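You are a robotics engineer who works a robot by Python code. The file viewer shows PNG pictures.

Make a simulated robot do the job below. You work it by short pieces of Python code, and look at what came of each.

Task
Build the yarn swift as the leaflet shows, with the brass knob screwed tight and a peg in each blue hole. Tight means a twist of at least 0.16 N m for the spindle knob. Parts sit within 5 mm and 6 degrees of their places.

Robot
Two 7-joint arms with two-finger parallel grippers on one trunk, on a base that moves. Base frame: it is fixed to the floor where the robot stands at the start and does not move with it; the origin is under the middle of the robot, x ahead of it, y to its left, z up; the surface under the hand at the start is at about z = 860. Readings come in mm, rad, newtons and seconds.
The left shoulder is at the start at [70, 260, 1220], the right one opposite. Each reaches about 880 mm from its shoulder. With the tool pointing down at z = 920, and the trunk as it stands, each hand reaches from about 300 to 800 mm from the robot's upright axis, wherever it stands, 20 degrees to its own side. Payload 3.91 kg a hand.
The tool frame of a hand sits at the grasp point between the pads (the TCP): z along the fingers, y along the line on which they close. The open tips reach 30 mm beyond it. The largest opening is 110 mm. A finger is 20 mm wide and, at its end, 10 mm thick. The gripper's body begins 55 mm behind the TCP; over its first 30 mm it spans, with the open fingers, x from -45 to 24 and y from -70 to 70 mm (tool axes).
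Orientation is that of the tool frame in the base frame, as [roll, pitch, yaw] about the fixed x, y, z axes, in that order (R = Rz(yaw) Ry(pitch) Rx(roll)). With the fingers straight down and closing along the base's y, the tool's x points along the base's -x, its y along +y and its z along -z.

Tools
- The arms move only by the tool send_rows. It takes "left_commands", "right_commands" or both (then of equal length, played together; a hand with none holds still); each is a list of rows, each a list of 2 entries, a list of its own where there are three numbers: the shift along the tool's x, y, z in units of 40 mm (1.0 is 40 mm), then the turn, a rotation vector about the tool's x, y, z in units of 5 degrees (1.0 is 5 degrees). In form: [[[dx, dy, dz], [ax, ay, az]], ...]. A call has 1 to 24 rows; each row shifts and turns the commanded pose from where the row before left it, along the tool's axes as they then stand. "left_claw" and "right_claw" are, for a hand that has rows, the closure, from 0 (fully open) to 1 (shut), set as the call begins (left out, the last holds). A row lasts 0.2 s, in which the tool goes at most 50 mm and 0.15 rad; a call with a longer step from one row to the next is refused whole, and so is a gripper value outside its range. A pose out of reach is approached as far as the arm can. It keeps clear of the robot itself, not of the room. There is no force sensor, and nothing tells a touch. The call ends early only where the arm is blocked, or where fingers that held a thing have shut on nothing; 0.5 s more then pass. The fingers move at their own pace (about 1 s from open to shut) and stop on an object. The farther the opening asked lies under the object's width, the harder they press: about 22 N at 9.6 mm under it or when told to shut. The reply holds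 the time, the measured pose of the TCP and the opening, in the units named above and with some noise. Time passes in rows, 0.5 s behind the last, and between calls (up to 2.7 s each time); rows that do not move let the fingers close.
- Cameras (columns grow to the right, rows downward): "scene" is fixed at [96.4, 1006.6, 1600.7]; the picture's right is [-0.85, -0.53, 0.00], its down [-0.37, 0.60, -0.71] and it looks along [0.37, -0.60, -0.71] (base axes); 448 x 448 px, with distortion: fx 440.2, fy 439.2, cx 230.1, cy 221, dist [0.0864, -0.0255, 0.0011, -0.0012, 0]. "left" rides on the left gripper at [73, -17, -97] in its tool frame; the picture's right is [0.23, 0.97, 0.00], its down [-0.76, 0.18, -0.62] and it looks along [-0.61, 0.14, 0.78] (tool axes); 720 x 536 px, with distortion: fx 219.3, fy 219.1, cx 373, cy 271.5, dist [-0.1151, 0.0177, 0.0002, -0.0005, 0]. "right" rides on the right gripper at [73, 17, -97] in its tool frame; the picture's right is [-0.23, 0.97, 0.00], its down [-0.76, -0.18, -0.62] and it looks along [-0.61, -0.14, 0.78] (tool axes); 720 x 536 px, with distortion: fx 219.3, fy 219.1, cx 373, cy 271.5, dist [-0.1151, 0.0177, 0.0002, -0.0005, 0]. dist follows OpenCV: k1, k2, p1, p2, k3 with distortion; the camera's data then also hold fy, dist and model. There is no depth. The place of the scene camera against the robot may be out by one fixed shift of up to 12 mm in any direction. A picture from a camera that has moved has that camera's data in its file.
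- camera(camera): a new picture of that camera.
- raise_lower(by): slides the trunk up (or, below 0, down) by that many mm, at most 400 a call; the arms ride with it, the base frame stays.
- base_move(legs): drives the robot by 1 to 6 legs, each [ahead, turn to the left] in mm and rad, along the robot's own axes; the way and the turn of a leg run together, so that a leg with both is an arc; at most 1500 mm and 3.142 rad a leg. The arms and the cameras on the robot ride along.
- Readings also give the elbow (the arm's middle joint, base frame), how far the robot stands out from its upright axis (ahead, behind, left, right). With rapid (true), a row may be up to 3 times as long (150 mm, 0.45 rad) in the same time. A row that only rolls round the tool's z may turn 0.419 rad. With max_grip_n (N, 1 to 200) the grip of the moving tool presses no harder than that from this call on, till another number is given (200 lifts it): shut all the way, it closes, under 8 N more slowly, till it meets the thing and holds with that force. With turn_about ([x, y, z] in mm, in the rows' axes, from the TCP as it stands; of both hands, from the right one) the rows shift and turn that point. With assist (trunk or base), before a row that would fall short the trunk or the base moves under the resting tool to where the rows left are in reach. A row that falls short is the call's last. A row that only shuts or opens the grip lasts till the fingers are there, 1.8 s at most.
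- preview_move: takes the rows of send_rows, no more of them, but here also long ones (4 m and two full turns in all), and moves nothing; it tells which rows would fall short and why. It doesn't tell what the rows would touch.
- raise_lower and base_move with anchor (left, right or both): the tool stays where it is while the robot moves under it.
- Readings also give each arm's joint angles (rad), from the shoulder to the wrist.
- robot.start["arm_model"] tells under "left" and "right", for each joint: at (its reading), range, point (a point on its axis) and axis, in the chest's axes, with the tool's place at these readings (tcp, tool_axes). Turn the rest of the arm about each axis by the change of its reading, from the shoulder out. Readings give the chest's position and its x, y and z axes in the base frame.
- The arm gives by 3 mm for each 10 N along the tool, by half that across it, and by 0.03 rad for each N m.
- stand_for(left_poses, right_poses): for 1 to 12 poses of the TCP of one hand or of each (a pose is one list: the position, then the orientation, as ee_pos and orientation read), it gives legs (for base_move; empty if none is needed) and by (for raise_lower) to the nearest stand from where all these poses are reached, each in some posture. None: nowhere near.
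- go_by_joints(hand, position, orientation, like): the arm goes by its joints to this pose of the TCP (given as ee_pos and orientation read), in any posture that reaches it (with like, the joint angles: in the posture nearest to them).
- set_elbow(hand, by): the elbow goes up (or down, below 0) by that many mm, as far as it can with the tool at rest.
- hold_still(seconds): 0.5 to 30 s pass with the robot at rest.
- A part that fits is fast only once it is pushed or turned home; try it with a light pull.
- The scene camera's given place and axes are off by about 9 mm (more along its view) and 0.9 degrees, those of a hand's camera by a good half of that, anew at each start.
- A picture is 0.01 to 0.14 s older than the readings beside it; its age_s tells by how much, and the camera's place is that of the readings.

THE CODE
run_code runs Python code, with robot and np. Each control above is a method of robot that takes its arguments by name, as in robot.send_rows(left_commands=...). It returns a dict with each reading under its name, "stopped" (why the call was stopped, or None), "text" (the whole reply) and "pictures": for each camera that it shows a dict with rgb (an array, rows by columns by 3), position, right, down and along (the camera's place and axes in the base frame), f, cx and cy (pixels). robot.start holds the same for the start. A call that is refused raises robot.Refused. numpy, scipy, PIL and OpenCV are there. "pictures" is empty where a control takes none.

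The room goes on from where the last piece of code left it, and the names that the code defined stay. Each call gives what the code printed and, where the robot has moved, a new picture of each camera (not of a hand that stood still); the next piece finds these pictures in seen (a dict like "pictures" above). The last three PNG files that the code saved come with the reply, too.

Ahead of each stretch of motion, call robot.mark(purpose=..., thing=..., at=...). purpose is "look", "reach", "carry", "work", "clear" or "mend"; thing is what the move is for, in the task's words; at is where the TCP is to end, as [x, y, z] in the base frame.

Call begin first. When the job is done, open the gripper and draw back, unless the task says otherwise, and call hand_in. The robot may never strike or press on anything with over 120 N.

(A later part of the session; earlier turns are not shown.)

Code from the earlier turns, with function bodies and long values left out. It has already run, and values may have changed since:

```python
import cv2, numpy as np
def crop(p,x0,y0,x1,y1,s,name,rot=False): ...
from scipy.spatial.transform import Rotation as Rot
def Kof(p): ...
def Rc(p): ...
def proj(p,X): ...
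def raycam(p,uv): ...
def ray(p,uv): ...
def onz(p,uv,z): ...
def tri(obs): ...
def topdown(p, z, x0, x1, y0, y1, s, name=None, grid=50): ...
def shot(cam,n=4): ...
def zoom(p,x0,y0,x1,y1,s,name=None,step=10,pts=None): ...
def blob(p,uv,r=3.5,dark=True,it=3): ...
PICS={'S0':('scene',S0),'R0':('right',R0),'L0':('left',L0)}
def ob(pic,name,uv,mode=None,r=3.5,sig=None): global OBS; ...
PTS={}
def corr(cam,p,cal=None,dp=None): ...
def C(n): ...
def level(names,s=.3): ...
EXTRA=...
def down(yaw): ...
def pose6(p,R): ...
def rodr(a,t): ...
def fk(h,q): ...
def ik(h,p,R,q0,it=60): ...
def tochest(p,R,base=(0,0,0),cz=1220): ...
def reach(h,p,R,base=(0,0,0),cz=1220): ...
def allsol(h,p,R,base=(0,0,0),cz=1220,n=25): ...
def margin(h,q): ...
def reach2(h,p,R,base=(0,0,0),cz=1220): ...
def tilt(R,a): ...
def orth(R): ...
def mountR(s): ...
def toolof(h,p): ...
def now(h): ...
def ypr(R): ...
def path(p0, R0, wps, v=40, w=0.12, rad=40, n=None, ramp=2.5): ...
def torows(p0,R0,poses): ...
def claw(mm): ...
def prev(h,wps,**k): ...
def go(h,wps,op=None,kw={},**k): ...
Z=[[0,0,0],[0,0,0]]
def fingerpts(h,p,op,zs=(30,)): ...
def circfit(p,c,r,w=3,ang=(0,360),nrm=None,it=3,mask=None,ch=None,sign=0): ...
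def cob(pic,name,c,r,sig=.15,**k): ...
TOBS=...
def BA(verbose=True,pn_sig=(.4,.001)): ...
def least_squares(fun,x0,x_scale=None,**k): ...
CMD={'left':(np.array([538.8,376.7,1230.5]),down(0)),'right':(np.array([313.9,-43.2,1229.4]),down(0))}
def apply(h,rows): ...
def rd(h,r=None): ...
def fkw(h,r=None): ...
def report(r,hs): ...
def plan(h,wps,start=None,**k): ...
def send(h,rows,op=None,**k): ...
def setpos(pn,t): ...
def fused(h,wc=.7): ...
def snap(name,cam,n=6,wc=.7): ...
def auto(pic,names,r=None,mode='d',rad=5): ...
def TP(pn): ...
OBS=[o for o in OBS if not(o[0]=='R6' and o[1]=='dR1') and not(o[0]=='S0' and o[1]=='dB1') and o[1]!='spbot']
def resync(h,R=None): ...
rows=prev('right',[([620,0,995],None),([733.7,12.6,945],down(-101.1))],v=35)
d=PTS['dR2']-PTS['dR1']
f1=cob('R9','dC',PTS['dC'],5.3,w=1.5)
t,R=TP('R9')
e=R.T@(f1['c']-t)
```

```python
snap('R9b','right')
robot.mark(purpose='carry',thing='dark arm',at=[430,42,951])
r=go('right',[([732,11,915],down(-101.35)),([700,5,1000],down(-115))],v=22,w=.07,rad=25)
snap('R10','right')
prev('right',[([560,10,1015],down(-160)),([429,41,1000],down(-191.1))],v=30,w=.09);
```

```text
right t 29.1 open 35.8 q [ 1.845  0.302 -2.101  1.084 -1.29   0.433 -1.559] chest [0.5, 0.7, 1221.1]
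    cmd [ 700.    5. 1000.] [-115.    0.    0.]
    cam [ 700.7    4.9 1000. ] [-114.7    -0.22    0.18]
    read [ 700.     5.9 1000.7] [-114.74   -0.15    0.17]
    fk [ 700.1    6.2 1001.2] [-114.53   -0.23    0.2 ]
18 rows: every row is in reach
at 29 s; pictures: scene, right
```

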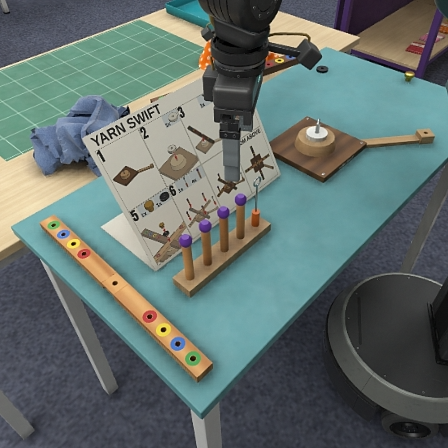

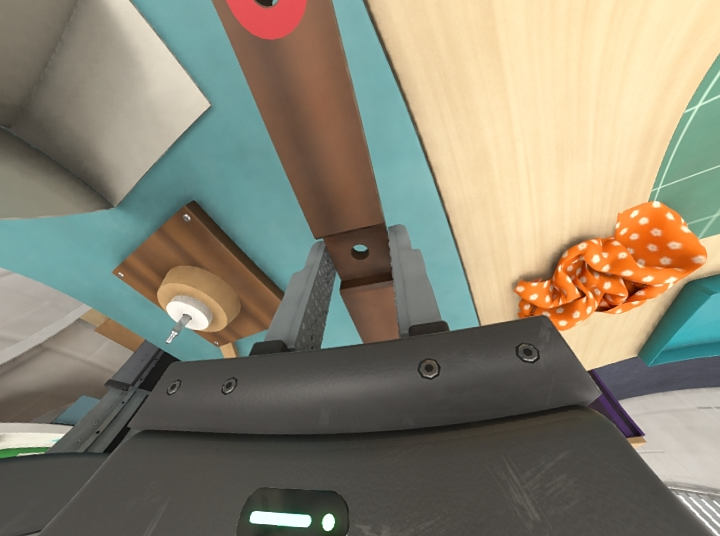

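```python
r=go('right',[([560,10,1012],down(-160)),([428.7,41.5,998],down(-191.1))],v=30,w=.09)
snap('R11','right');snap('S11','scene')
zoom(PICS['R11'][1],190,20,540,340,3.6,'a.png',pts=proj(C('R11'),[PTS[n] for n in ['sNE','sSE','sSW','sNW','sptop']]));
```

```text
right t 33.1 open 35.8 q [ 1.911  0.307 -1.869  2.187 -1.23   0.152  0.852] chest [0.3, 0.6, 1221.2]
    cmd [428.7  41.5 998. ] [168.9   0.    0. ]
    cam [427.7  40.5 998.4] [169.38   0.13   0.16]
    read [427.9  40.1 996.5] [169.29   0.21   0.23]
    fk [428.5  41.  997.3] [169.4    0.14   0.18]
at 33 s; pictures: scene, right, a.png
```

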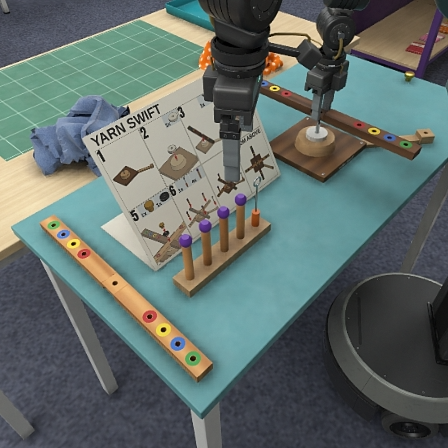

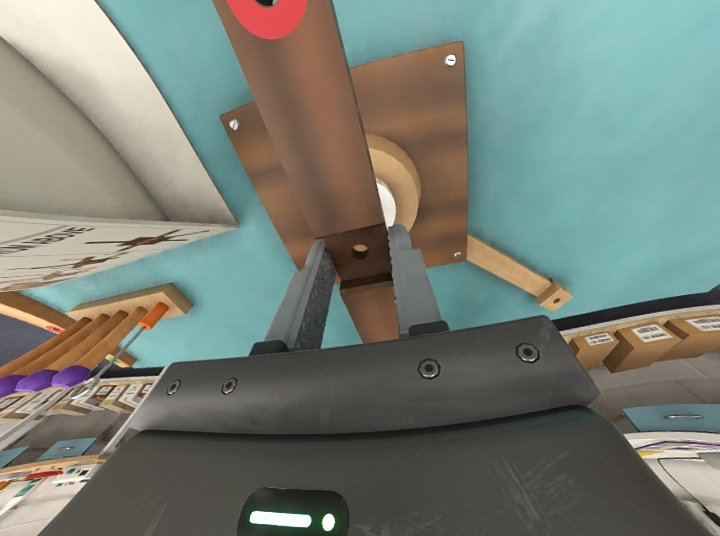

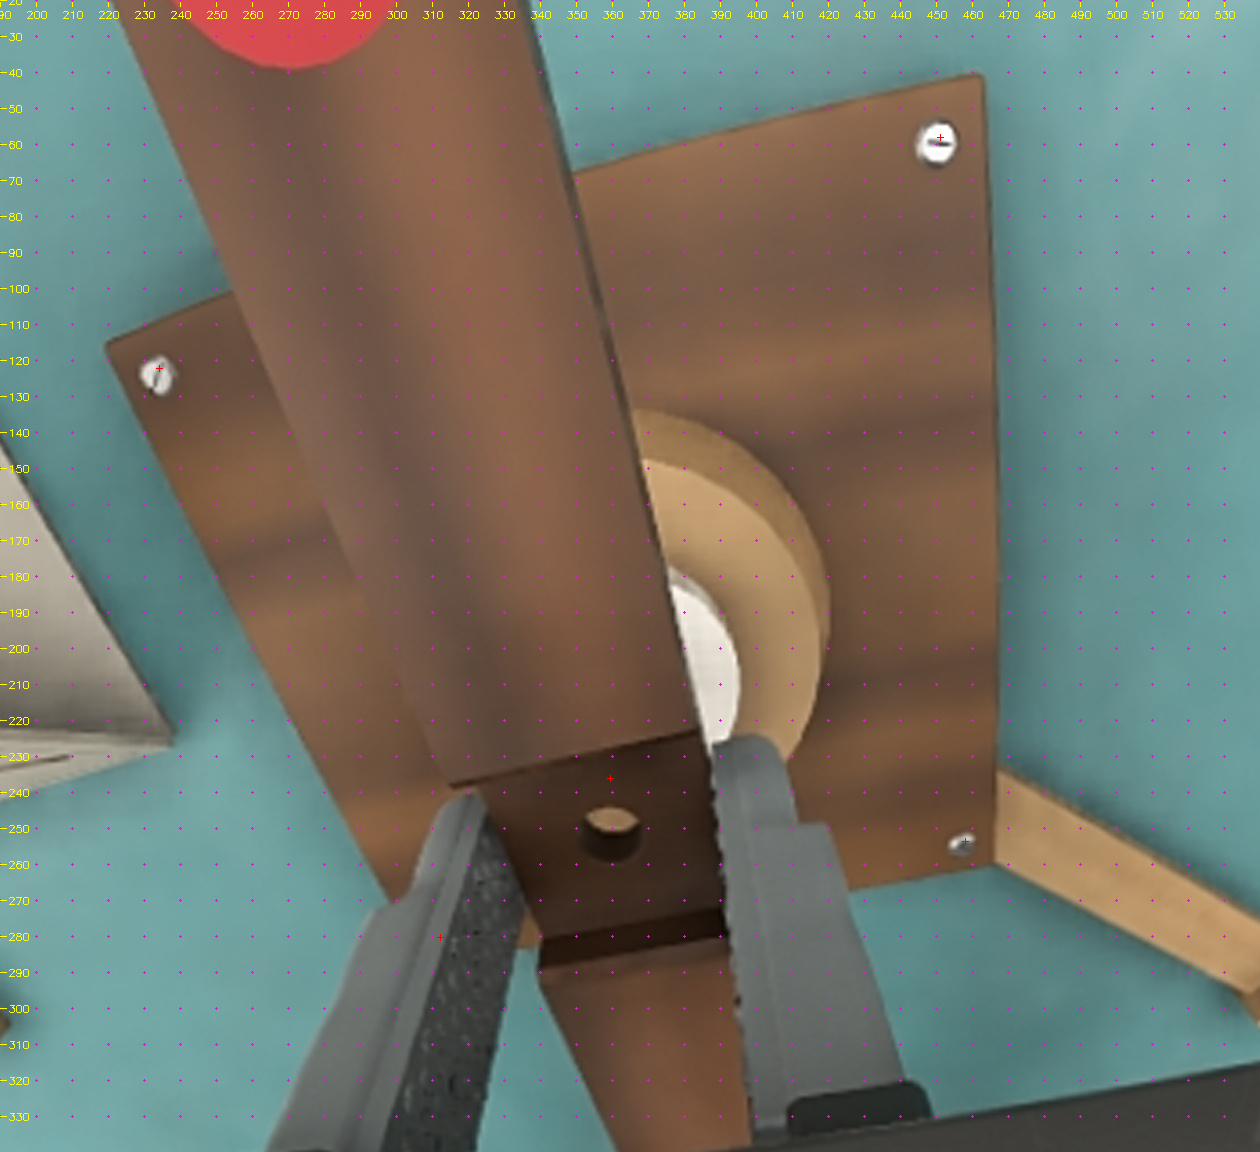

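```python
ob('R11','sNW',(233.6,124.2),sig=.3);ob('R11','sNE',(450.3,59.8),sig=.3);ob('R11','sSE',(457,254.4),sig=.3);ob('R11','gh',(555.7,299),'d',3.5,sig=.4);ob('R11','leafBR',(238,226.3),sig=1)
f=cob('R11','hub',PTS['hub'],48,ang=[(-130,-35)],w=2,sig=.6)
BA(['hub','sptop','gh','sNE','sNW','sSE','sSW'],(.8,.0012))
t,R=TP('R11');print(t,ypr(R))
f1=circfit(C('R9b'),TP('R9b')[0]+TP('R9b')[1]@[1.5,0,20.8],5.3,w=1.5);hd=TP('R9b')[1].T@(f1['c']-TP('R9b')[0]);print(hd,f1['uv'],f1['r'])
print('hole',t+R@hd, np.mean([PTS[n] for n in ['sNE','sNW','sSE','sSW']],0))
```

```text
R11 hub [429.06  42.92 905.54] r 47.59 rms 0.07 [361.7 207.5]
scene [ 9.71  0.64 14.01] [-0.75 -0.52  0.13] sd [1.41 1.52 2.03] [0.06 0.07 0.07]
left [ 1.88  2.01 -4.29] [-0.08 -0.39 -0.21] sd [0.34 0.83 1.18] [0.11 0.08 0.08]
right [ 7.71 -3.81  9.33] [ 0.14 -0.07  0.11] sd [0.24 0.78 1.08] [0.07 0.07 0.06]
rms 0.45 FING [28.94  9.51  0.67] tool res [ 0.2 -0.4  0.6 -0.4 -0.8  0.2 -0.1  0.3 -0.3  0.  -0.4  0.   0.3  0.2  0.1  0.5 -0.7  0.3  1.2 -0.3 -1.1 -0.6 -0.6 -0.1 -0.7  0.3  0.1 -0.4  0.5  0.2  0.1
 -0.4]
dp {'R4': [-0.8, -0.2, 0.1], 'R5': [-0.4, 0.5, -0.2], 'R6': [-0.2, 0.7, -0.4], 'R7': [0.7, -0.1, -0.2], 'L1': [0.1, -0.0, 0.2], 'R8': [0.2, -0.0, 0.0], 'R9': [0.4, 0.3, 0.0], 'R11': [0.3, -0.6, -0.3]}
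gh [ 195.  -149.8  885.6] [0.6 0.7 1.5]
hub [429.7  42.4 905.8] [0.3 0.4 1.3]
sNE [500.6 -61.4 878.8] [0.4 0.5 1.3]
sNW [534.1 113.  878.9] [0.4 0.4 1.3]
sSE [326.9 -28.1 878.8] [0.6 0.5 1.3]
sSW [359.8 146.2 878.8] [0.5 0.5 1.3]
sptop [429.7  42.  958.1] [0.4 0.4 1.3]
[428.71917531  40.16824726 997.34528882] [169.36   0.12   0.16]
[ 1.11189734 -0.10303802 20.79946888] [359.54342867 252.05116657] 5.348076646391279
hole [429.89698591  40.09531425 976.54932091] [430.35503923  42.4391051  878.82628572]
at 33 s; pictures: none, as the robot has not moved
```

```python
r=go('right',[([428.6,43.6,993],down(-191.3)),([428.6,43.6,975],down(-191.3))],v=8,rad=3)
snap('R12','right')
zoom(PICS['R12'][1],290,180,440,310,7,'a.png',pts=proj(C('R12'),[PTS[n] for n in ['sptop']]));
```

```text
right t 34.5 open 35.8 q [ 1.876  0.288 -1.909  2.168 -1.204  0.103  0.852] chest [0.5, 0.8, 1220.9]
    cmd [428.6  43.6 975. ] [168.7   0.    0. ]
    cam [428.2  43.3 975.3] [168.88   0.12   0.03]
    read [427.7  42.6 974.9] [168.94   0.09   0.11]
    fk [428.6  44.3 975.8] [168.92   0.1    0.11]
at 35 s; pictures: scene, right, a.png
```

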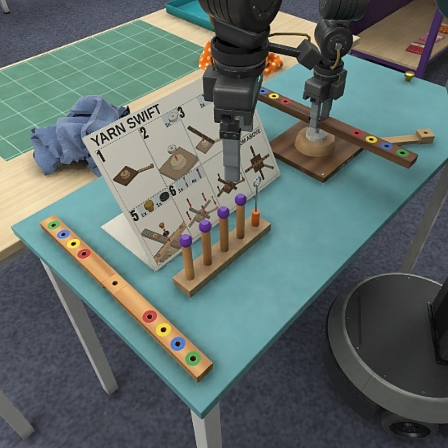

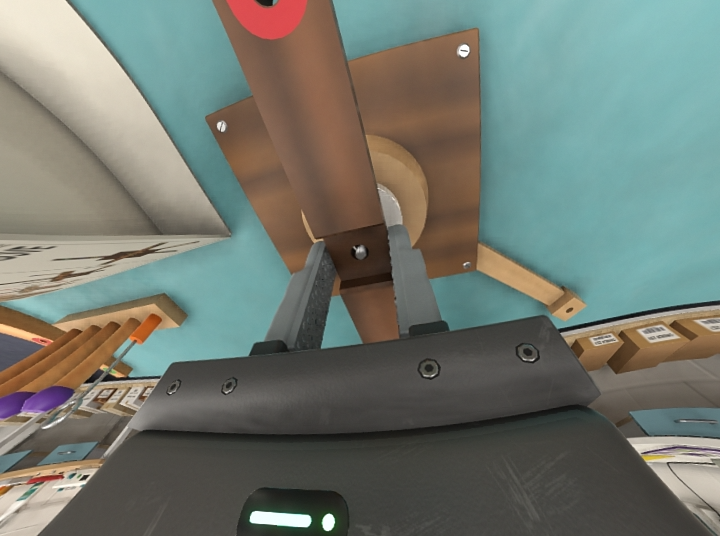

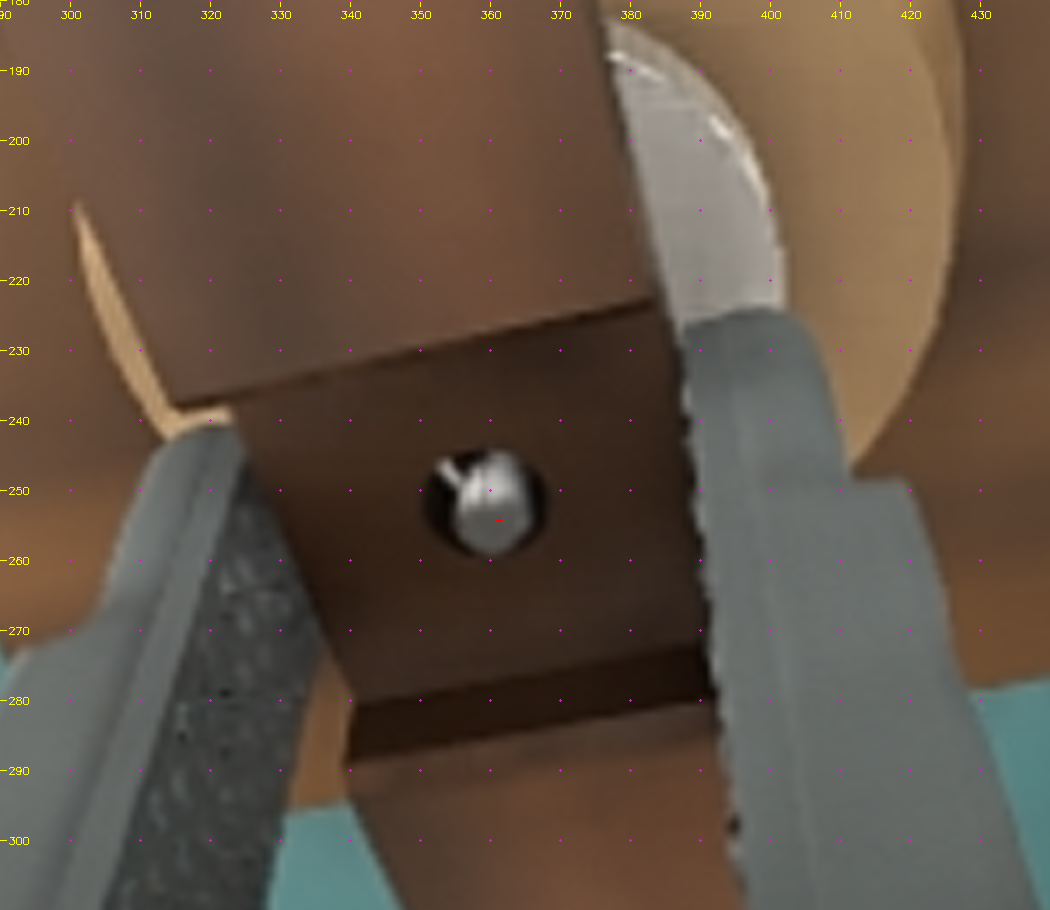

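```python
r=go('right',[([428.7,43.0,950],down(-191.1))],v=8)
snap('R13','right');snap('S13','scene')
zoom(PICS['R13'][1],270,160,460,330,6,'a.png',pts=proj(C('R13'),[PTS[n] for n in ['sptop']]));
zoom(PICS['S13'][1],250,70,430,190,7,'b.png');
```

```text
right t 36.1 open 35.8 q [ 1.819  0.281 -1.936  2.15  -1.196  0.04   0.836] chest [0.3, 0.8, 1220.9]
    cmd [428.7  43.  950. ] [168.9   0.    0. ]
    cam [428.1  43.4 949.7] [168.84   0.14  -0.08]
    read [430.2  43.4 950. ] [168.94   0.09   0.11]
    fk [428.7  43.9 950.5] [168.89   0.13   0.1 ]
at 36 s; pictures: scene, right, a.png, b.png
```

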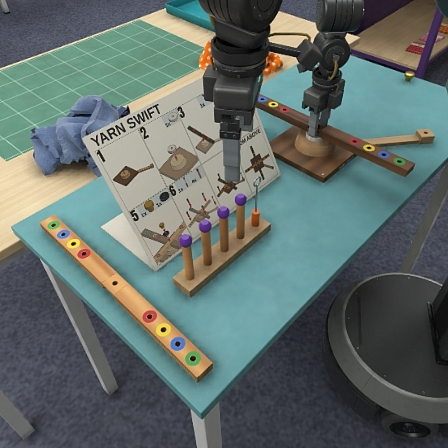

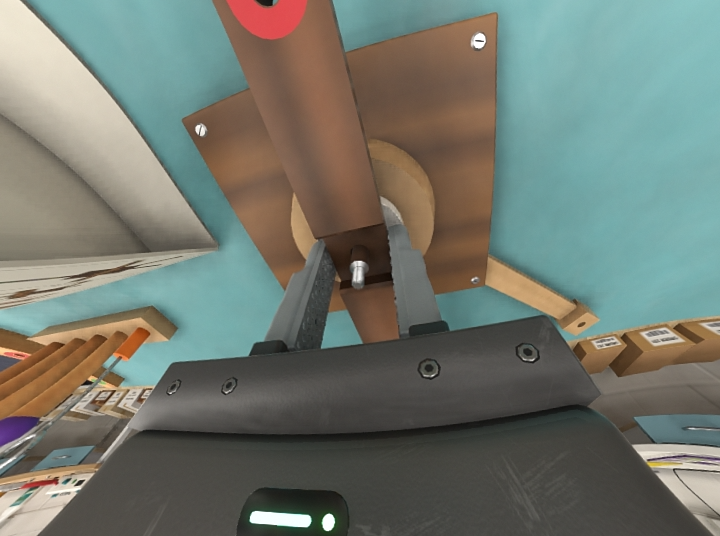

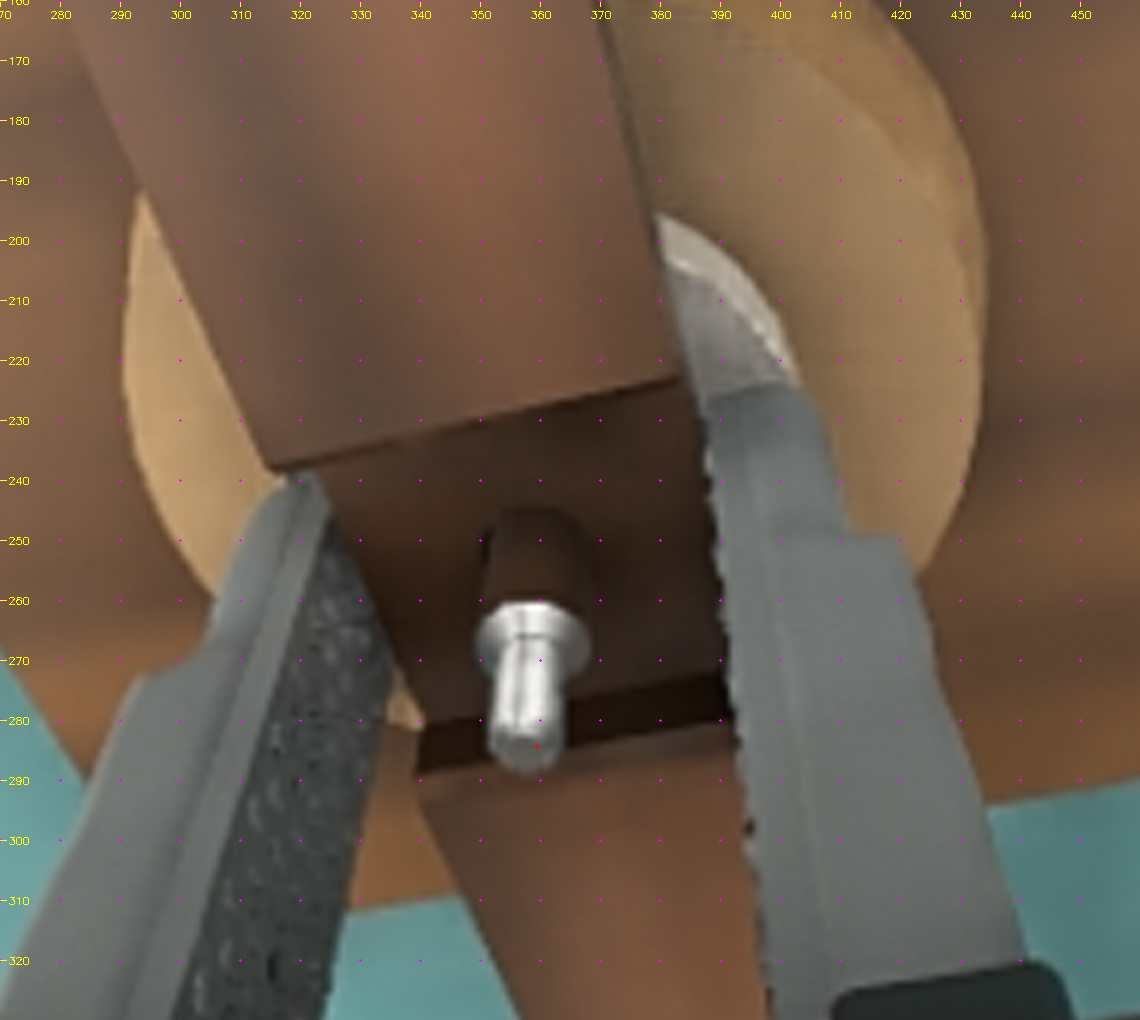

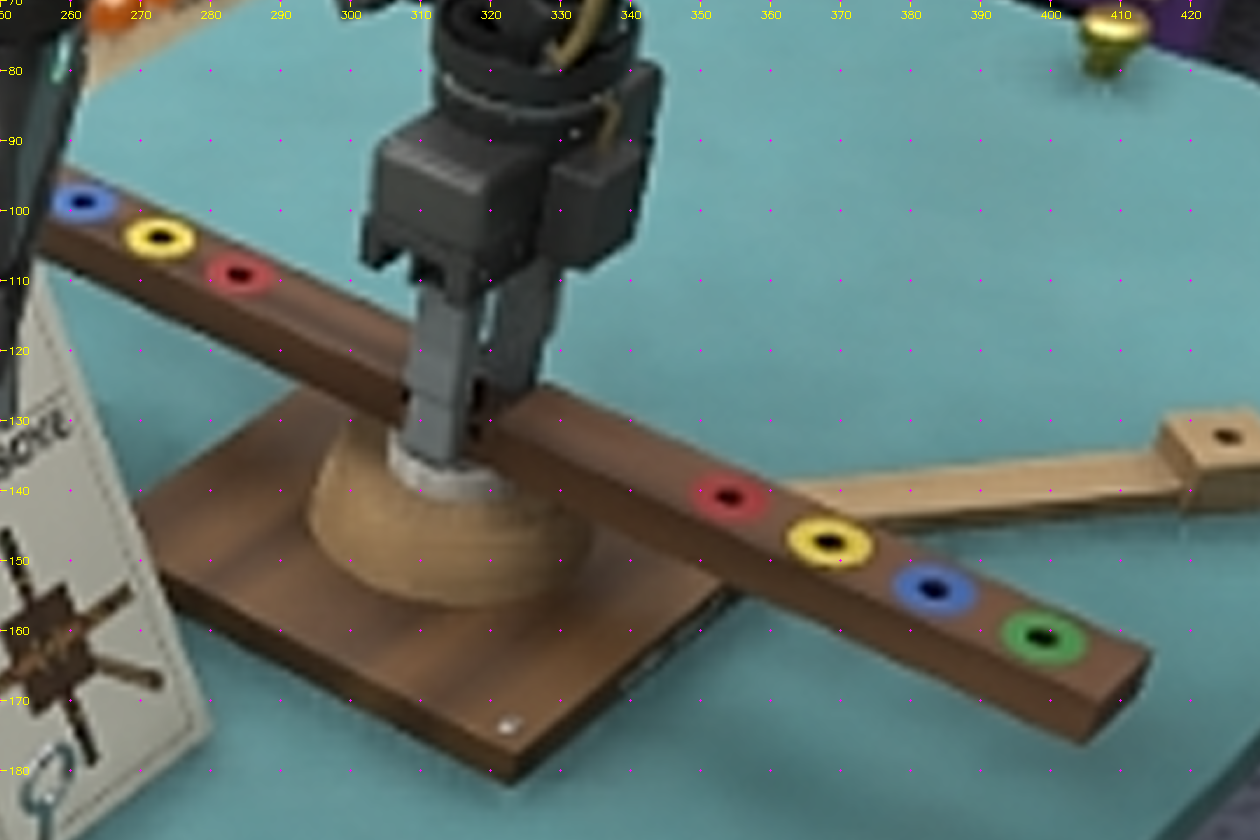

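```python
SP=np.array([429.8,42.3,0]);TA=-10.9
EU=np.array([np.cos(np.radians(TA)),np.sin(np.radians(TA)),0]);EV=np.array([-EU[1],EU[0],0]);EZ=np.array([0,0,1.])
def T(u,v,z): return SP+u*EU+v*EV+z*EZ
def uvz(p): d=np.array(p)-SP;return np.array([d@EU,d@EV,d[2]])
for n in ['lC','leafBL','leafBR','leafTR','p1','p4','gtop','gh','rackNE','rackSW']: print(n,uvz(PTS[n]).round(1))
print('ring top',tri([(C('S0'),(257.3,176.3)),(C('L1'),(247.5,138.5))]))
def lw(u,v,z,th): R=down(TA-180+th);return (T(u,v,z)-33*R[:,0],R)
LP=[lw(19,648,892,-1.3),lw(19,648,950,-1.3),lw(-10,645,1060,0),lw(-40,600,1070,35),lw(-50,480,1070,75),lw(-20,250,1070,90),lw(0,0,1050,90),lw(0,0,950,90)]
for hd in [5,0,-5,-10]:
  for cz in [1220,1260,1300]:
    o=[reach2('left',p,R,(0,0,np.radians(hd)),cz) for p,R in LP]
    o2=[reach2('right',p,down(-150),(0,0,np.radians(hd)),cz) for p in [(597,-381,890),(430,42,970),(330,-451,900)]]
    print(hd,cz,[float(round(e,2)) for q,e in o+o2],'q4',[float(round(q[3],2)) for q,e in o+o2],'q5',[float(round(q[4],2)) for q,e in o])
```

```text
lC [ 18.1 647.7 881.1]
leafBL [ -8.5 568.  866.2]
leafBR [ -2.8 150.6 865.7]
leafTR [ 149.2  149.8 1122. ]
p1 [ -81.2  390.6 1000.6]
p4 [ -81.7  540.3 1000.6]
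gtop [-80.4 339.3 923.2]
gh [-194.3 -233.1  885.6]
rackNE [-55.8 314.9 882.8]
rackSW [-106.1  562.5  882.9]
ring top (array([ 417.21410936,  385.02119198, 1015.44442478]), [array([0., 0.]), array([-0.,  0.])])
5 1220 [0.01, 0.01, 0.01, 0.0, 0.0, 0.0, 0.0, 0.0, 0.0, 0.0, 0.0] q4 [0.35, 0.39, 0.48, 1.24, 1.72, 2.03, 1.82, 1.79, 1.47, 1.85, 2.33] q5 [-1.02, -1.17, -1.46, -1.31, -1.38, -1.29, -1.25, -1.21]
5 1260 [0.02, 0.01, 0.0, 0.0, 0.0, 0.0, 0.0, 0.0, 0.0, 0.0, 0.0] q4 [0.31, 0.36, 0.67, 1.27, 1.74, 2.05, 1.82, 1.76, 1.42, 1.83, 2.26] q5 [-0.9, -1.07, -1.28, -1.22, -1.31, -1.25, -1.23, -1.19]
5 1300 [0.04, 0.01, 0.0, 0.0, 0.0, 0.0, 0.0, 0.0, 0.0, 0.0, 0.0] q4 [0.15, 0.33, 0.74, 1.29, 1.75, 2.04, 1.81, 1.7, 1.35, 1.78, 2.18] q5 [-0.81, -0.95, -1.16, -1.14, -1.24, -1.22, -1.21, -1.16]
0 1220 [0.0, 0.0, 0.0, 0.0, 0.0, 0.0, 0.0, 0.0, 0.0, 0.0, 0.0] q4 [0.64, 0.64, 0.71, 1.29, 1.8, 2.13, 1.92, 1.89, 1.37, 1.76, 2.28] q5 [-0.95, -1.12, -1.42, -1.41, -1.46, -1.3, -1.25, -1.21]
0 1260 [0.0, 0.0, 0.0, 0.0, 0.0, 0.0, 0.0, 0.0, 0.0, 0.0, 0.0] q4 [0.58, 0.65, 0.82, 1.33, 1.82, 2.14, 1.92, 1.85, 1.32, 1.73, 2.22] q5 [-0.84, -1.0, -1.3, -1.32, -1.38, -1.26, -1.23, -1.19]
0 1300 [0.0, 0.0, 0.0, 0.0, 0.0, 0.0, 0.0, 0.0, 0.0, 0.0, 0.0] q4 [0.45, 0.61, 0.87, 1.35, 1.82, 2.14, 1.9, 1.8, 1.25, 1.69, 2.14] q5 [-0.74, -0.89, -1.19, -1.23, -1.3, -1.23, -1.21, -1.16]
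-5 1220 [0.0, 0.0, 0.01, 0.08, 0.0, 0.0, 0.0, 0.0, 0.0, 0.0, 0.0] q4 [0.77, 0.77, 0.84, 1.31, 1.87, 2.22, 2.02, 1.99, 1.25, 1.66, 2.22] q5 [-0.97, -1.14, -1.46, -1.46, -1.44, -1.33, -1.25, -1.2]
-5 1260 [0.0, 0.0, 0.0, 0.0, 0.0, 0.0, 0.0, 0.0, 0.0, 0.0, 0.0] q4 [0.73, 0.78, 0.89, 1.36, 1.88, 2.23, 2.02, 1.95, 1.2, 1.63, 2.16] q5 [-0.84, -1.02, -1.36, -1.46, -1.45, -1.28, -1.23, -1.19]
-5 1300 [0.0, 0.0, 0.0, 0.0, 0.0, 0.0, 0.0, 0.0, 0.0, 0.0, 0.0] q4 [0.65, 0.75, 0.93, 1.38, 1.88, 2.23, 2.0, 1.89, 1.12, 1.59, 2.09] q5 [-0.71, -0.9, -1.25, -1.35, -1.4, -1.24, -1.21, -1.16]
-10 1220 [0.0, 0.0, 0.1, 0.22, 0.16, 0.0, 0.0, 0.0, 0.0, 0.0, 0.0] q4 [0.84, 0.83, 0.85, 1.21, 1.87, 2.31, 2.11, 2.08, 1.12, 1.56, 2.16] q5 [-1.01, -1.2, -1.46, -1.46, -1.46, -1.36, -1.24, -1.2]
-10 1260 [0.0, 0.0, 0.01, 0.14, 0.09, 0.0, 0.0, 0.0, 0.0, 0.0, 0.0] q4 [0.81, 0.84, 0.9, 1.26, 1.89, 2.32, 2.11, 2.04, 1.05, 1.53, 2.1] q5 [-0.86, -1.07, -1.46, -1.46, -1.46, -1.31, -1.22, -1.18]
-10 1300 [0.0, 0.0, 0.0, 0.05, 0.02, 0.0, 0.0, 0.0, 0.0, 0.0, 0.0] q4 [0.75, 0.83, 0.95, 1.34, 1.92, 2.31, 2.1, 1.99, 0.97, 1.49, 2.03] q5 [-0.71, -0.93, -1.35, -1.46, -1.46, -1.27, -1.21, -1.16]
at 36 s; pictures: none, as the robot has not moved
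```

```python
robot.mark(purpose='clear',thing='dark arm',at=[428.7,43,1012])
r=send('right',[Z],op=58)
r=robot.raise_lower(by=62)
for h in CMD: CMD[h]=(CMD[h][0]+[0,0,62],CMD[h][1])
report(r,['right','left']);snap('R14','right')
assert r['right_ee_pos'][2]>1005
robot.mark(purpose='reach',thing='light arm',at=[538,682,892])
h0=r['robot x, y, heading']
r=robot.base_move(legs=[[0,-0.415]]);report(r,['right','left']);print(h0,r['robot x, y, heading'])
```

```text
right t 36.9 open 57.9 q [ 1.819  0.281 -1.936  2.149 -1.196  0.04   0.836] chest [0.2, 0.8, 1220.9]
    cmd [428.7  43.  950. ] [168.9   0.    0. ]
    cam [428.3  43.6 949.6] [168.82   0.12  -0.08]
    read [430.3  43.5 949.9] [168.94   0.09   0.11]
    fk [428.9  44.1 950.5] [168.84   0.15   0.11]
right t 38.3 open 57.9 q [ 1.824  0.279 -1.941  2.15  -1.19   0.042  0.836] chest [0.1, 0.2, 1281.9]
    cmd [ 428.7   43.  1012. ] [168.9   0.    0. ]
    cam [ 428.4   43.6 1013.1] [168.86   0.07  -0.02]
    read [ 428.8   44.1 1012.2] [168.94   0.09   0.11]
    fk [ 428.5   43.6 1011.9] [168.95   0.12   0.09]
left t 38.3 open 109.8 q [ 2.475  0.525 -2.393  1.415 -1.464  0.78   2.178] chest [0.1, 0.2, 1281.9]
    cmd [ 361.   549.6 1292.9] [21.88  0.    0.  ]
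    cam [ 362.9  550.  1289.4] [21.91  0.13  0.09]
    read [ 362.   550.3 1291.5] [21.86  0.26  0.23]
    fk [ 361.2  550.1 1291.8] [21.89  0.15  0.2 ]
right t 40.1 open 57.9 q [ 1.824  0.279 -1.941  2.152 -1.19   0.042  0.838] chest [-1.2, 2.5, 1281.0]
    cmd [ 428.7   43.  1012. ] [168.9   0.    0. ]
    cam [ 408.  -134.7 1013. ] [144.96   0.03   0.18]
    read [ 409.1 -132.3 1012.6] [144.88   0.15   0.11]
    fk [ 407.4 -132.1 1011.4] [145.     0.05   0.13]
left t 40.1 open 109.8 q [ 2.475  0.524 -2.391  1.412 -1.466  0.78   2.176] chest [-1.2, 2.5, 1281.0]
    cmd [ 361.   549.6 1292.9] [21.88  0.    0.  ]
    cam [ 555.5  358.  1290.2] [-1.92  0.24  0.11]
    read [ 553.6  357.4 1292.8] [-2.04  0.26  0.17]
    fk [ 552.4  358.1 1291.8] [-2.08  0.24  0.07]
[-0.5, 0.1, 0.382] [3.7, -0.5, -0.039]
at 40 s; pictures: scene, right, left
```

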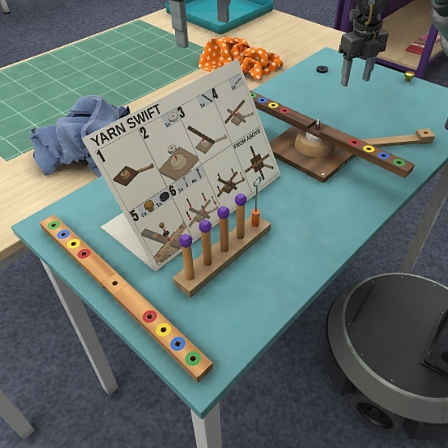

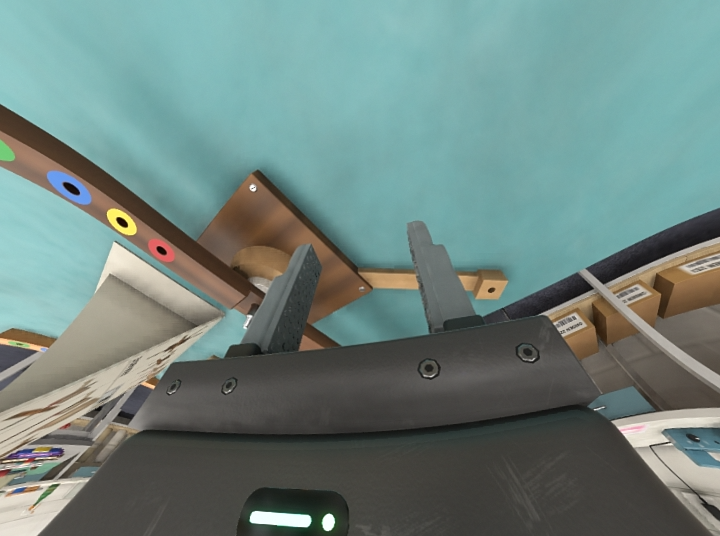

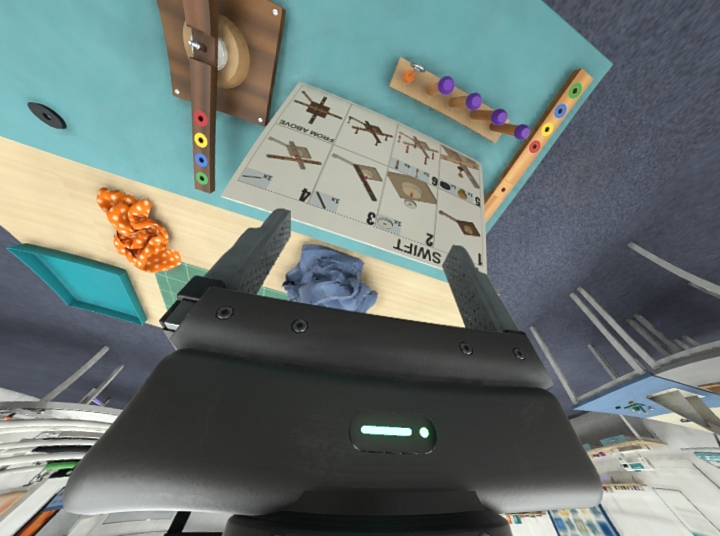

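```python
resync('left',down(-2.0));resync('right',down(144.95))
snap('L2','left');snap('R15','right');snap('S15','scene')
for c,d in zip('RYBG',[110,150,190,230]):
    PTS['D%sf'%c]=T(d,0,941);PTS['D%sn'%c]=T(-d,0,941)
auto('L2',['DRf','DYf','DBf','DGf','lG1','lB1','lY1','lR1','lC']);auto('L2',['sNE','sNW','sSW'],mode='b',rad=4)
auto('R15',['DRf','DYf','DBf','gh']);auto('R15',['sNE','sSE'],mode='b',rad=4)
auto('S15',['DRf','DYf','DBf','DRn','DYn','DBn','DGn'])
EXTRA.append(level(['DRf','DYf','DBf']))
BA(['DRf','DYf','DBf','lC','hub','bw'],(.9,.0012))
for o in OBS:
    if o[1][0]=='D': print(o[0],o[1],uvz(onz(C(o[0]),o[2],PTS['DYf'][2])).round(1))
LC=PTS['lC'];d=PTS['lB2']-PTS['lB1'];la=np.degrees(np.arctan2(d[1],d[0]));print(la)
RL=down(la-180);GL=LC-33*RL[:,0];print(GL)
rowsL=prev('left',[([530,520,1190],down(-85)),([520,660,1075],down(-170)),([GL[0],GL[1],960],RL)],n=24,ramp=1.2,w=.14)
print(np.max([np.linalg.norm(a[1]) for a in rowsL])*np.radians(5))
rowsR=prev('right',[([570,-345,1000],None),([596.8,-380.5,950],down(145))],n=24)
```

```text
moved L2 DRf [198.72169264 117.37686808] [200.2 118.2]
moved R15 DRf [157.9108554  251.68934052] [161.1 250.2]
moved R15 DYf [117.49042508 222.93612614] [120.7 223. ]
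moved R15 DBf [ 63.8713016 188.2479663] [ 72.1 186.4]
scene [ 9.52  0.68 14.18] [-0.75 -0.51  0.13] sd [1.4  1.49 2.02] [0.06 0.07 0.07]
left [ 1.89  2.03 -4.51] [-0.08 -0.41 -0.17] sd [0.33 0.82 1.18] [0.09 0.08 0.07]
right [ 7.81 -3.82  9.14] [ 0.13 -0.11  0.11] sd [0.23 0.78 1.07] [0.07 0.07 0.06]
rms 0.5 FING [28.95  9.53  0.75] tool res [ 0.2 -0.4  0.7 -0.4 -0.8  0.2 -0.1  0.4 -0.3  0.  -0.4  0.   0.4  0.1  0.1  0.7 -0.6  0.4  1.3 -0.3 -1.1 -0.6 -0.6 -0.2 -0.6  0.3  0.1 -0.4  0.5  0.2  0.2
 -0.4]
dp {'R6': [-0.3, 0.7, -0.4], 'R7': [0.8, -0.1, -0.1], 'L1': [0.1, -0.1, 0.5], 'R8': [0.3, -0.1, 0.2], 'R9': [0.4, 0.2, 0.0], 'R11': [0.3, -0.7, -0.2], 'L2': [-0.0, -0.1, -0.6], 'R15': [-0.2, 0.2, -0.6]}
DBf [616.6   5.7 937.1] [0.5 0.5 1.3]
DRf [538.   22.1 938. ] [0.4 0.5 1.3]
DYf [577.1  15.3 938.9] [0.4 0.5 1.3]
bw [ 597.1 -380.5  868.7] [1.  1.4 2.4]
hub [429.7  42.4 905.8] [0.3 0.3 1.3]
lC [570.1 674.8 881. ] [0.8 0.9 1.3]
L2 DRf [109.9   1.2 938.9]
L2 DYf [149.8   1.  938.9]
L2 DBf [189.6   1.1 938.9]
L2 DGf [229.4   1.  938.9]
R15 DRf [109.7  -0.6 938.9]
R15 DYf [149.8   1.6 938.9]
R15 DBf [188.9  -3.4 938.9]
S15 DRf [108.9   2.1 938.9]
S15 DYf [149.1   1.2 938.9]
S15 DBf [189.    1.4 938.9]
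S15 DRn [-109.3    1.3  938.9]
S15 DYn [-149.5    1.7  938.9]
S15 DBn [-188.9    1.7  938.9]
S15 DGn [-228.9    1.8  938.9]
-12.206457578834343
[537.80400123 681.82192397 881.01718858]
24 rows: every row is in reach
0.14445528817539136
24 rows: every row is in reach
at 40 s; pictures: scene
```

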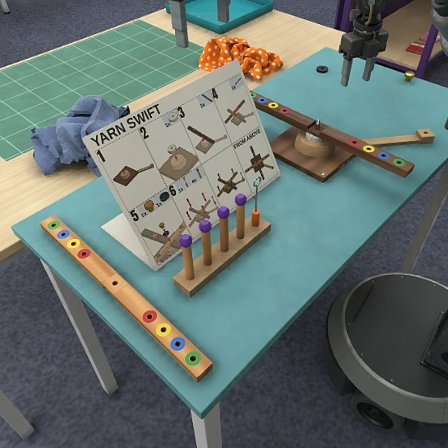

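```python
def ringob(pic,n,c=None,**k):
    return cob(pic,n,PTS[n] if c is None else c,13.5,w=k.pop('w',3),**k)
for n in ['DRf','DYf','DBf']: ringob('R15',n,sig=.25);ringob('L2',n,sig=.25)
def send2(rl,rr,ol=None,orr=None,**k):
    a=dict(left_commands=rl,right_commands=rr)
    if ol is not None:a['left_claw']=claw(ol)
    if orr is not None:a['right_claw']=claw(orr)
    r=robot.send_rows(**a,**k);apply('left',rl);apply('right',rr);report(r,['left','right']);return r
robot.mark(purpose='reach',thing='light arm (left hand) and black washer (right hand)',at=[537.8,681.8,892])
r=send2(rowsL,rowsR,62,None)
snap('L3','left');snap('R16','right');snap('S16','scene');
```

```text
R15 DRf [537.95  22.42 938.02] r 13.53 rms 0.11 [161.  250.3]
L2 DRf [538.03  21.72 938.02] r 13.58 rms 0.12 [200.1 118.2]
R15 DYf [576.45  13.61 938.94] r 13.45 rms 0.07 [121.7 222. ]
L2 DYf [577.03  14.95 938.94] r 13.54 rms 0.13 [200.4 139.8]
R15 DBf [617.31   8.26 937.1 ] r 13.59 rms 0.07 [ 71.1 188.3]
L2 DBf [616.65   6.01 937.1 ] r 13.65 rms 0.10 [200.8 159.7]
left t 45.7 open 62.2 q [ 1.62   0.895 -2.297  0.583 -1.176  0.585 -1.953] chest [-0.6, 0.2, 1282.2]
    cmd [537.8 681.8 960. ] [167.79   0.     0.  ]
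    cam [537.9 677.4 959.9] [167.8   -0.41   0.02]
    read [537.2 678.8 961. ] [167.74  -0.44   0.  ]
    fk [536.3 678.2 961.1] [167.7   -0.39   0.04]
right t 45.7 open 57.9 q [ 1.693  0.56  -2.145  1.246 -1.11   0.255 -0.279] chest [-0.6, 0.2, 1282.2]
    cmd [ 596.8 -380.5  950. ] [145.   0.   0.]
    cam [ 597.4 -381.1  950.1] [144.89   0.1    0.03]
    read [ 596.9 -381.5  949.5] [144.88   0.15   0.11]
    fk [ 596.9 -381.5  950.2] [144.87   0.23   0.09]
at 46 s; pictures: scene, right, left
```

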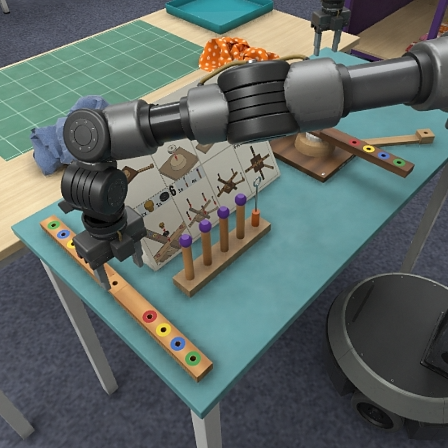

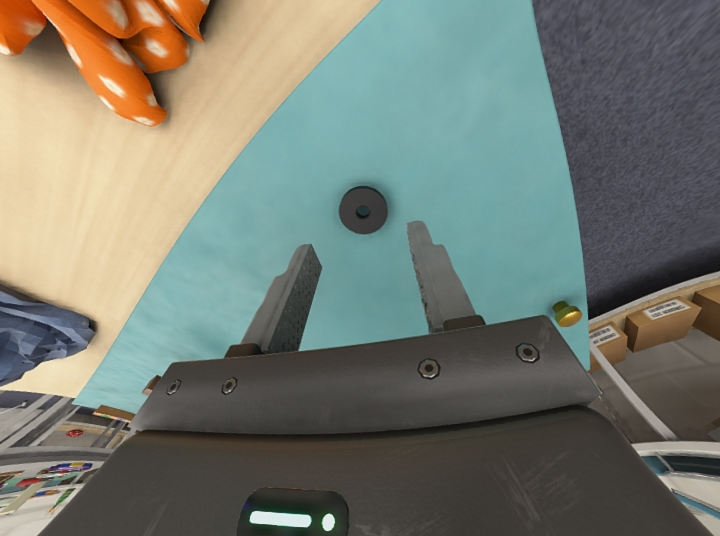

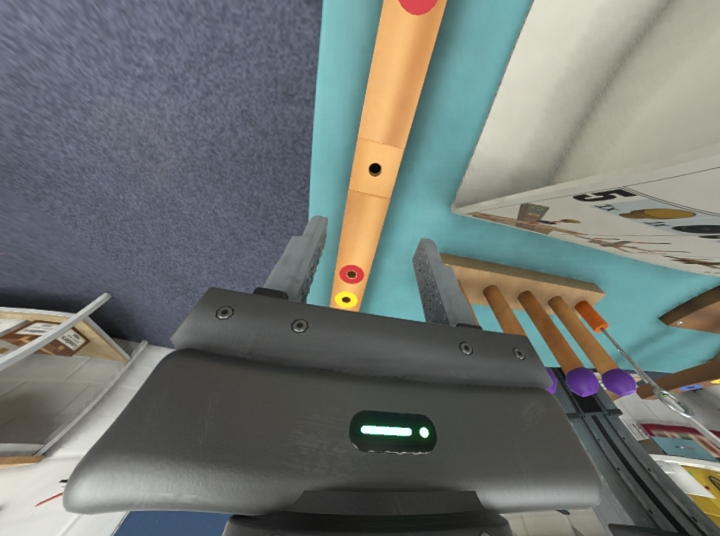

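```python
setpos('L3',fused('left',0))
f1=cob('L3','lC',onz(C('L3'),(375,169.5),881),5.3,w=2)
ringob('L3','lR1');ringob('L3','lY1',sig=.3);ringob('L3','lR2',ang=(100,240),sig=.6)
cob('R16','bw',PTS['bw'],20,w=1.5,ang=(40,250))
TOBS+=[]
BA(['lC','lR1','lR2','lB1','lB2','bw','hub','DRf','DYf','DBf'],(.9,.0012))
t,R=TP('L3');print(t,ypr(R),R.T@(PTS['lC']-t));d=PTS['lB2']-PTS['lB1'];print(np.degrees(np.arctan2(d[1],d[0])))
zoom(PICS['L3'][1],270,130,480,320,5,'a.png',pts=proj(C('L3'),fingerpts('left',PICS['L3'][1],62.2,(29,))));
zoom(PICS['R16'][1],535,285,600,340,14,'b.png',pts=proj(C('R16'),PTS['knobtop']));
zoom(PICS['L3'][1],560,280,720,440,6,'c.png');
```

```text
L3 lC [570.98 676.35 881.  ] r 5.09 rms 0.08 [374.7 169.4]
L3 lR1 [464.   699.57 881.02] r 13.15 rms 0.09 [351.2 274.2]
L3 lY1 [425.22 707.96 881.22] r 13.43 rms 0.10 [345.7 299.5]
L3 lR2 [677.75 653.05 881.12] r 13.10 rms 0.05 [418.8 -17. ]
R16 bw [ 597.9  -380.88  868.71] r 20.06 rms 0.06 [362.8 212. ]
scene [ 9.32  0.94 13.03] [-0.75 -0.51  0.14] sd [1.26 1.46 1.71] [0.06 0.06 0.06]
left [ 1.91  2.08 -4.67] [-0.1  -0.39 -0.15] sd [0.32 0.81 1.12] [0.09 0.07 0.06]
right [ 7.83 -3.82  9.06] [ 0.12 -0.11  0.12] sd [0.22 0.78 1.05] [0.07 0.06 0.05]
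rms 0.45 FING [28.9   9.53  0.77] tool res [ 0.2 -0.3  0.6 -0.3 -0.8  0.3 -0.1  0.4 -0.3  0.1 -0.5  0.1  0.4  0.2 -0.1  0.6 -0.7  0.4  1.  -0.5 -1.3 -0.8 -0.5 -0.2 -0.5  0.3  0.3 -0.4  0.5  0.2  0.1
 -0.4]
dp {'L1': [0.2, 0.1, 0.5], 'R8': [0.4, -0.2, 0.2], 'R9': [0.6, 0.1, 0.0], 'R11': [0.2, -0.7, -0.1], 'L2': [-0.0, 0.0, -0.7], 'R15': [-0.2, 0.1, -0.6], 'L3': [0.6, 0.4, 0.2], 'R16': [0.3, 0.1, 0.0]}
DBf [616.4   6.9 938.1] [0.5 0.5 1.3]
DRf [538.   22.1 938.1] [0.4 0.5 1.3]
DYf [577.2  14.5 938.1] [0.4 0.5 1.3]
bw [ 597.4 -380.8  868.3] [0.6 0.6 1.6]
hub [429.7  42.5 905.7] [0.3 0.3 1.3]
lB1 [385.2 715.7 881.1] [0.6 0.7 1.3]
lB2 [755.5 635.6 881. ] [1.  0.8 1.3]
lC [570.4 675.6 880.8] [0.6 0.6 1.3]
lR1 [463.3 698.8 880.9] [0.6 0.7 1.3]
lR2 [677.5 652.3 881. ] [0.7 0.7 1.3]
[536.56807167 677.47339838 960.85066058] [167.81  -0.42   0.02] [33.48130108 -5.86457196 79.99255956]
-12.216025206180671
at 46 s; pictures: a.png, b.png, c.png
```

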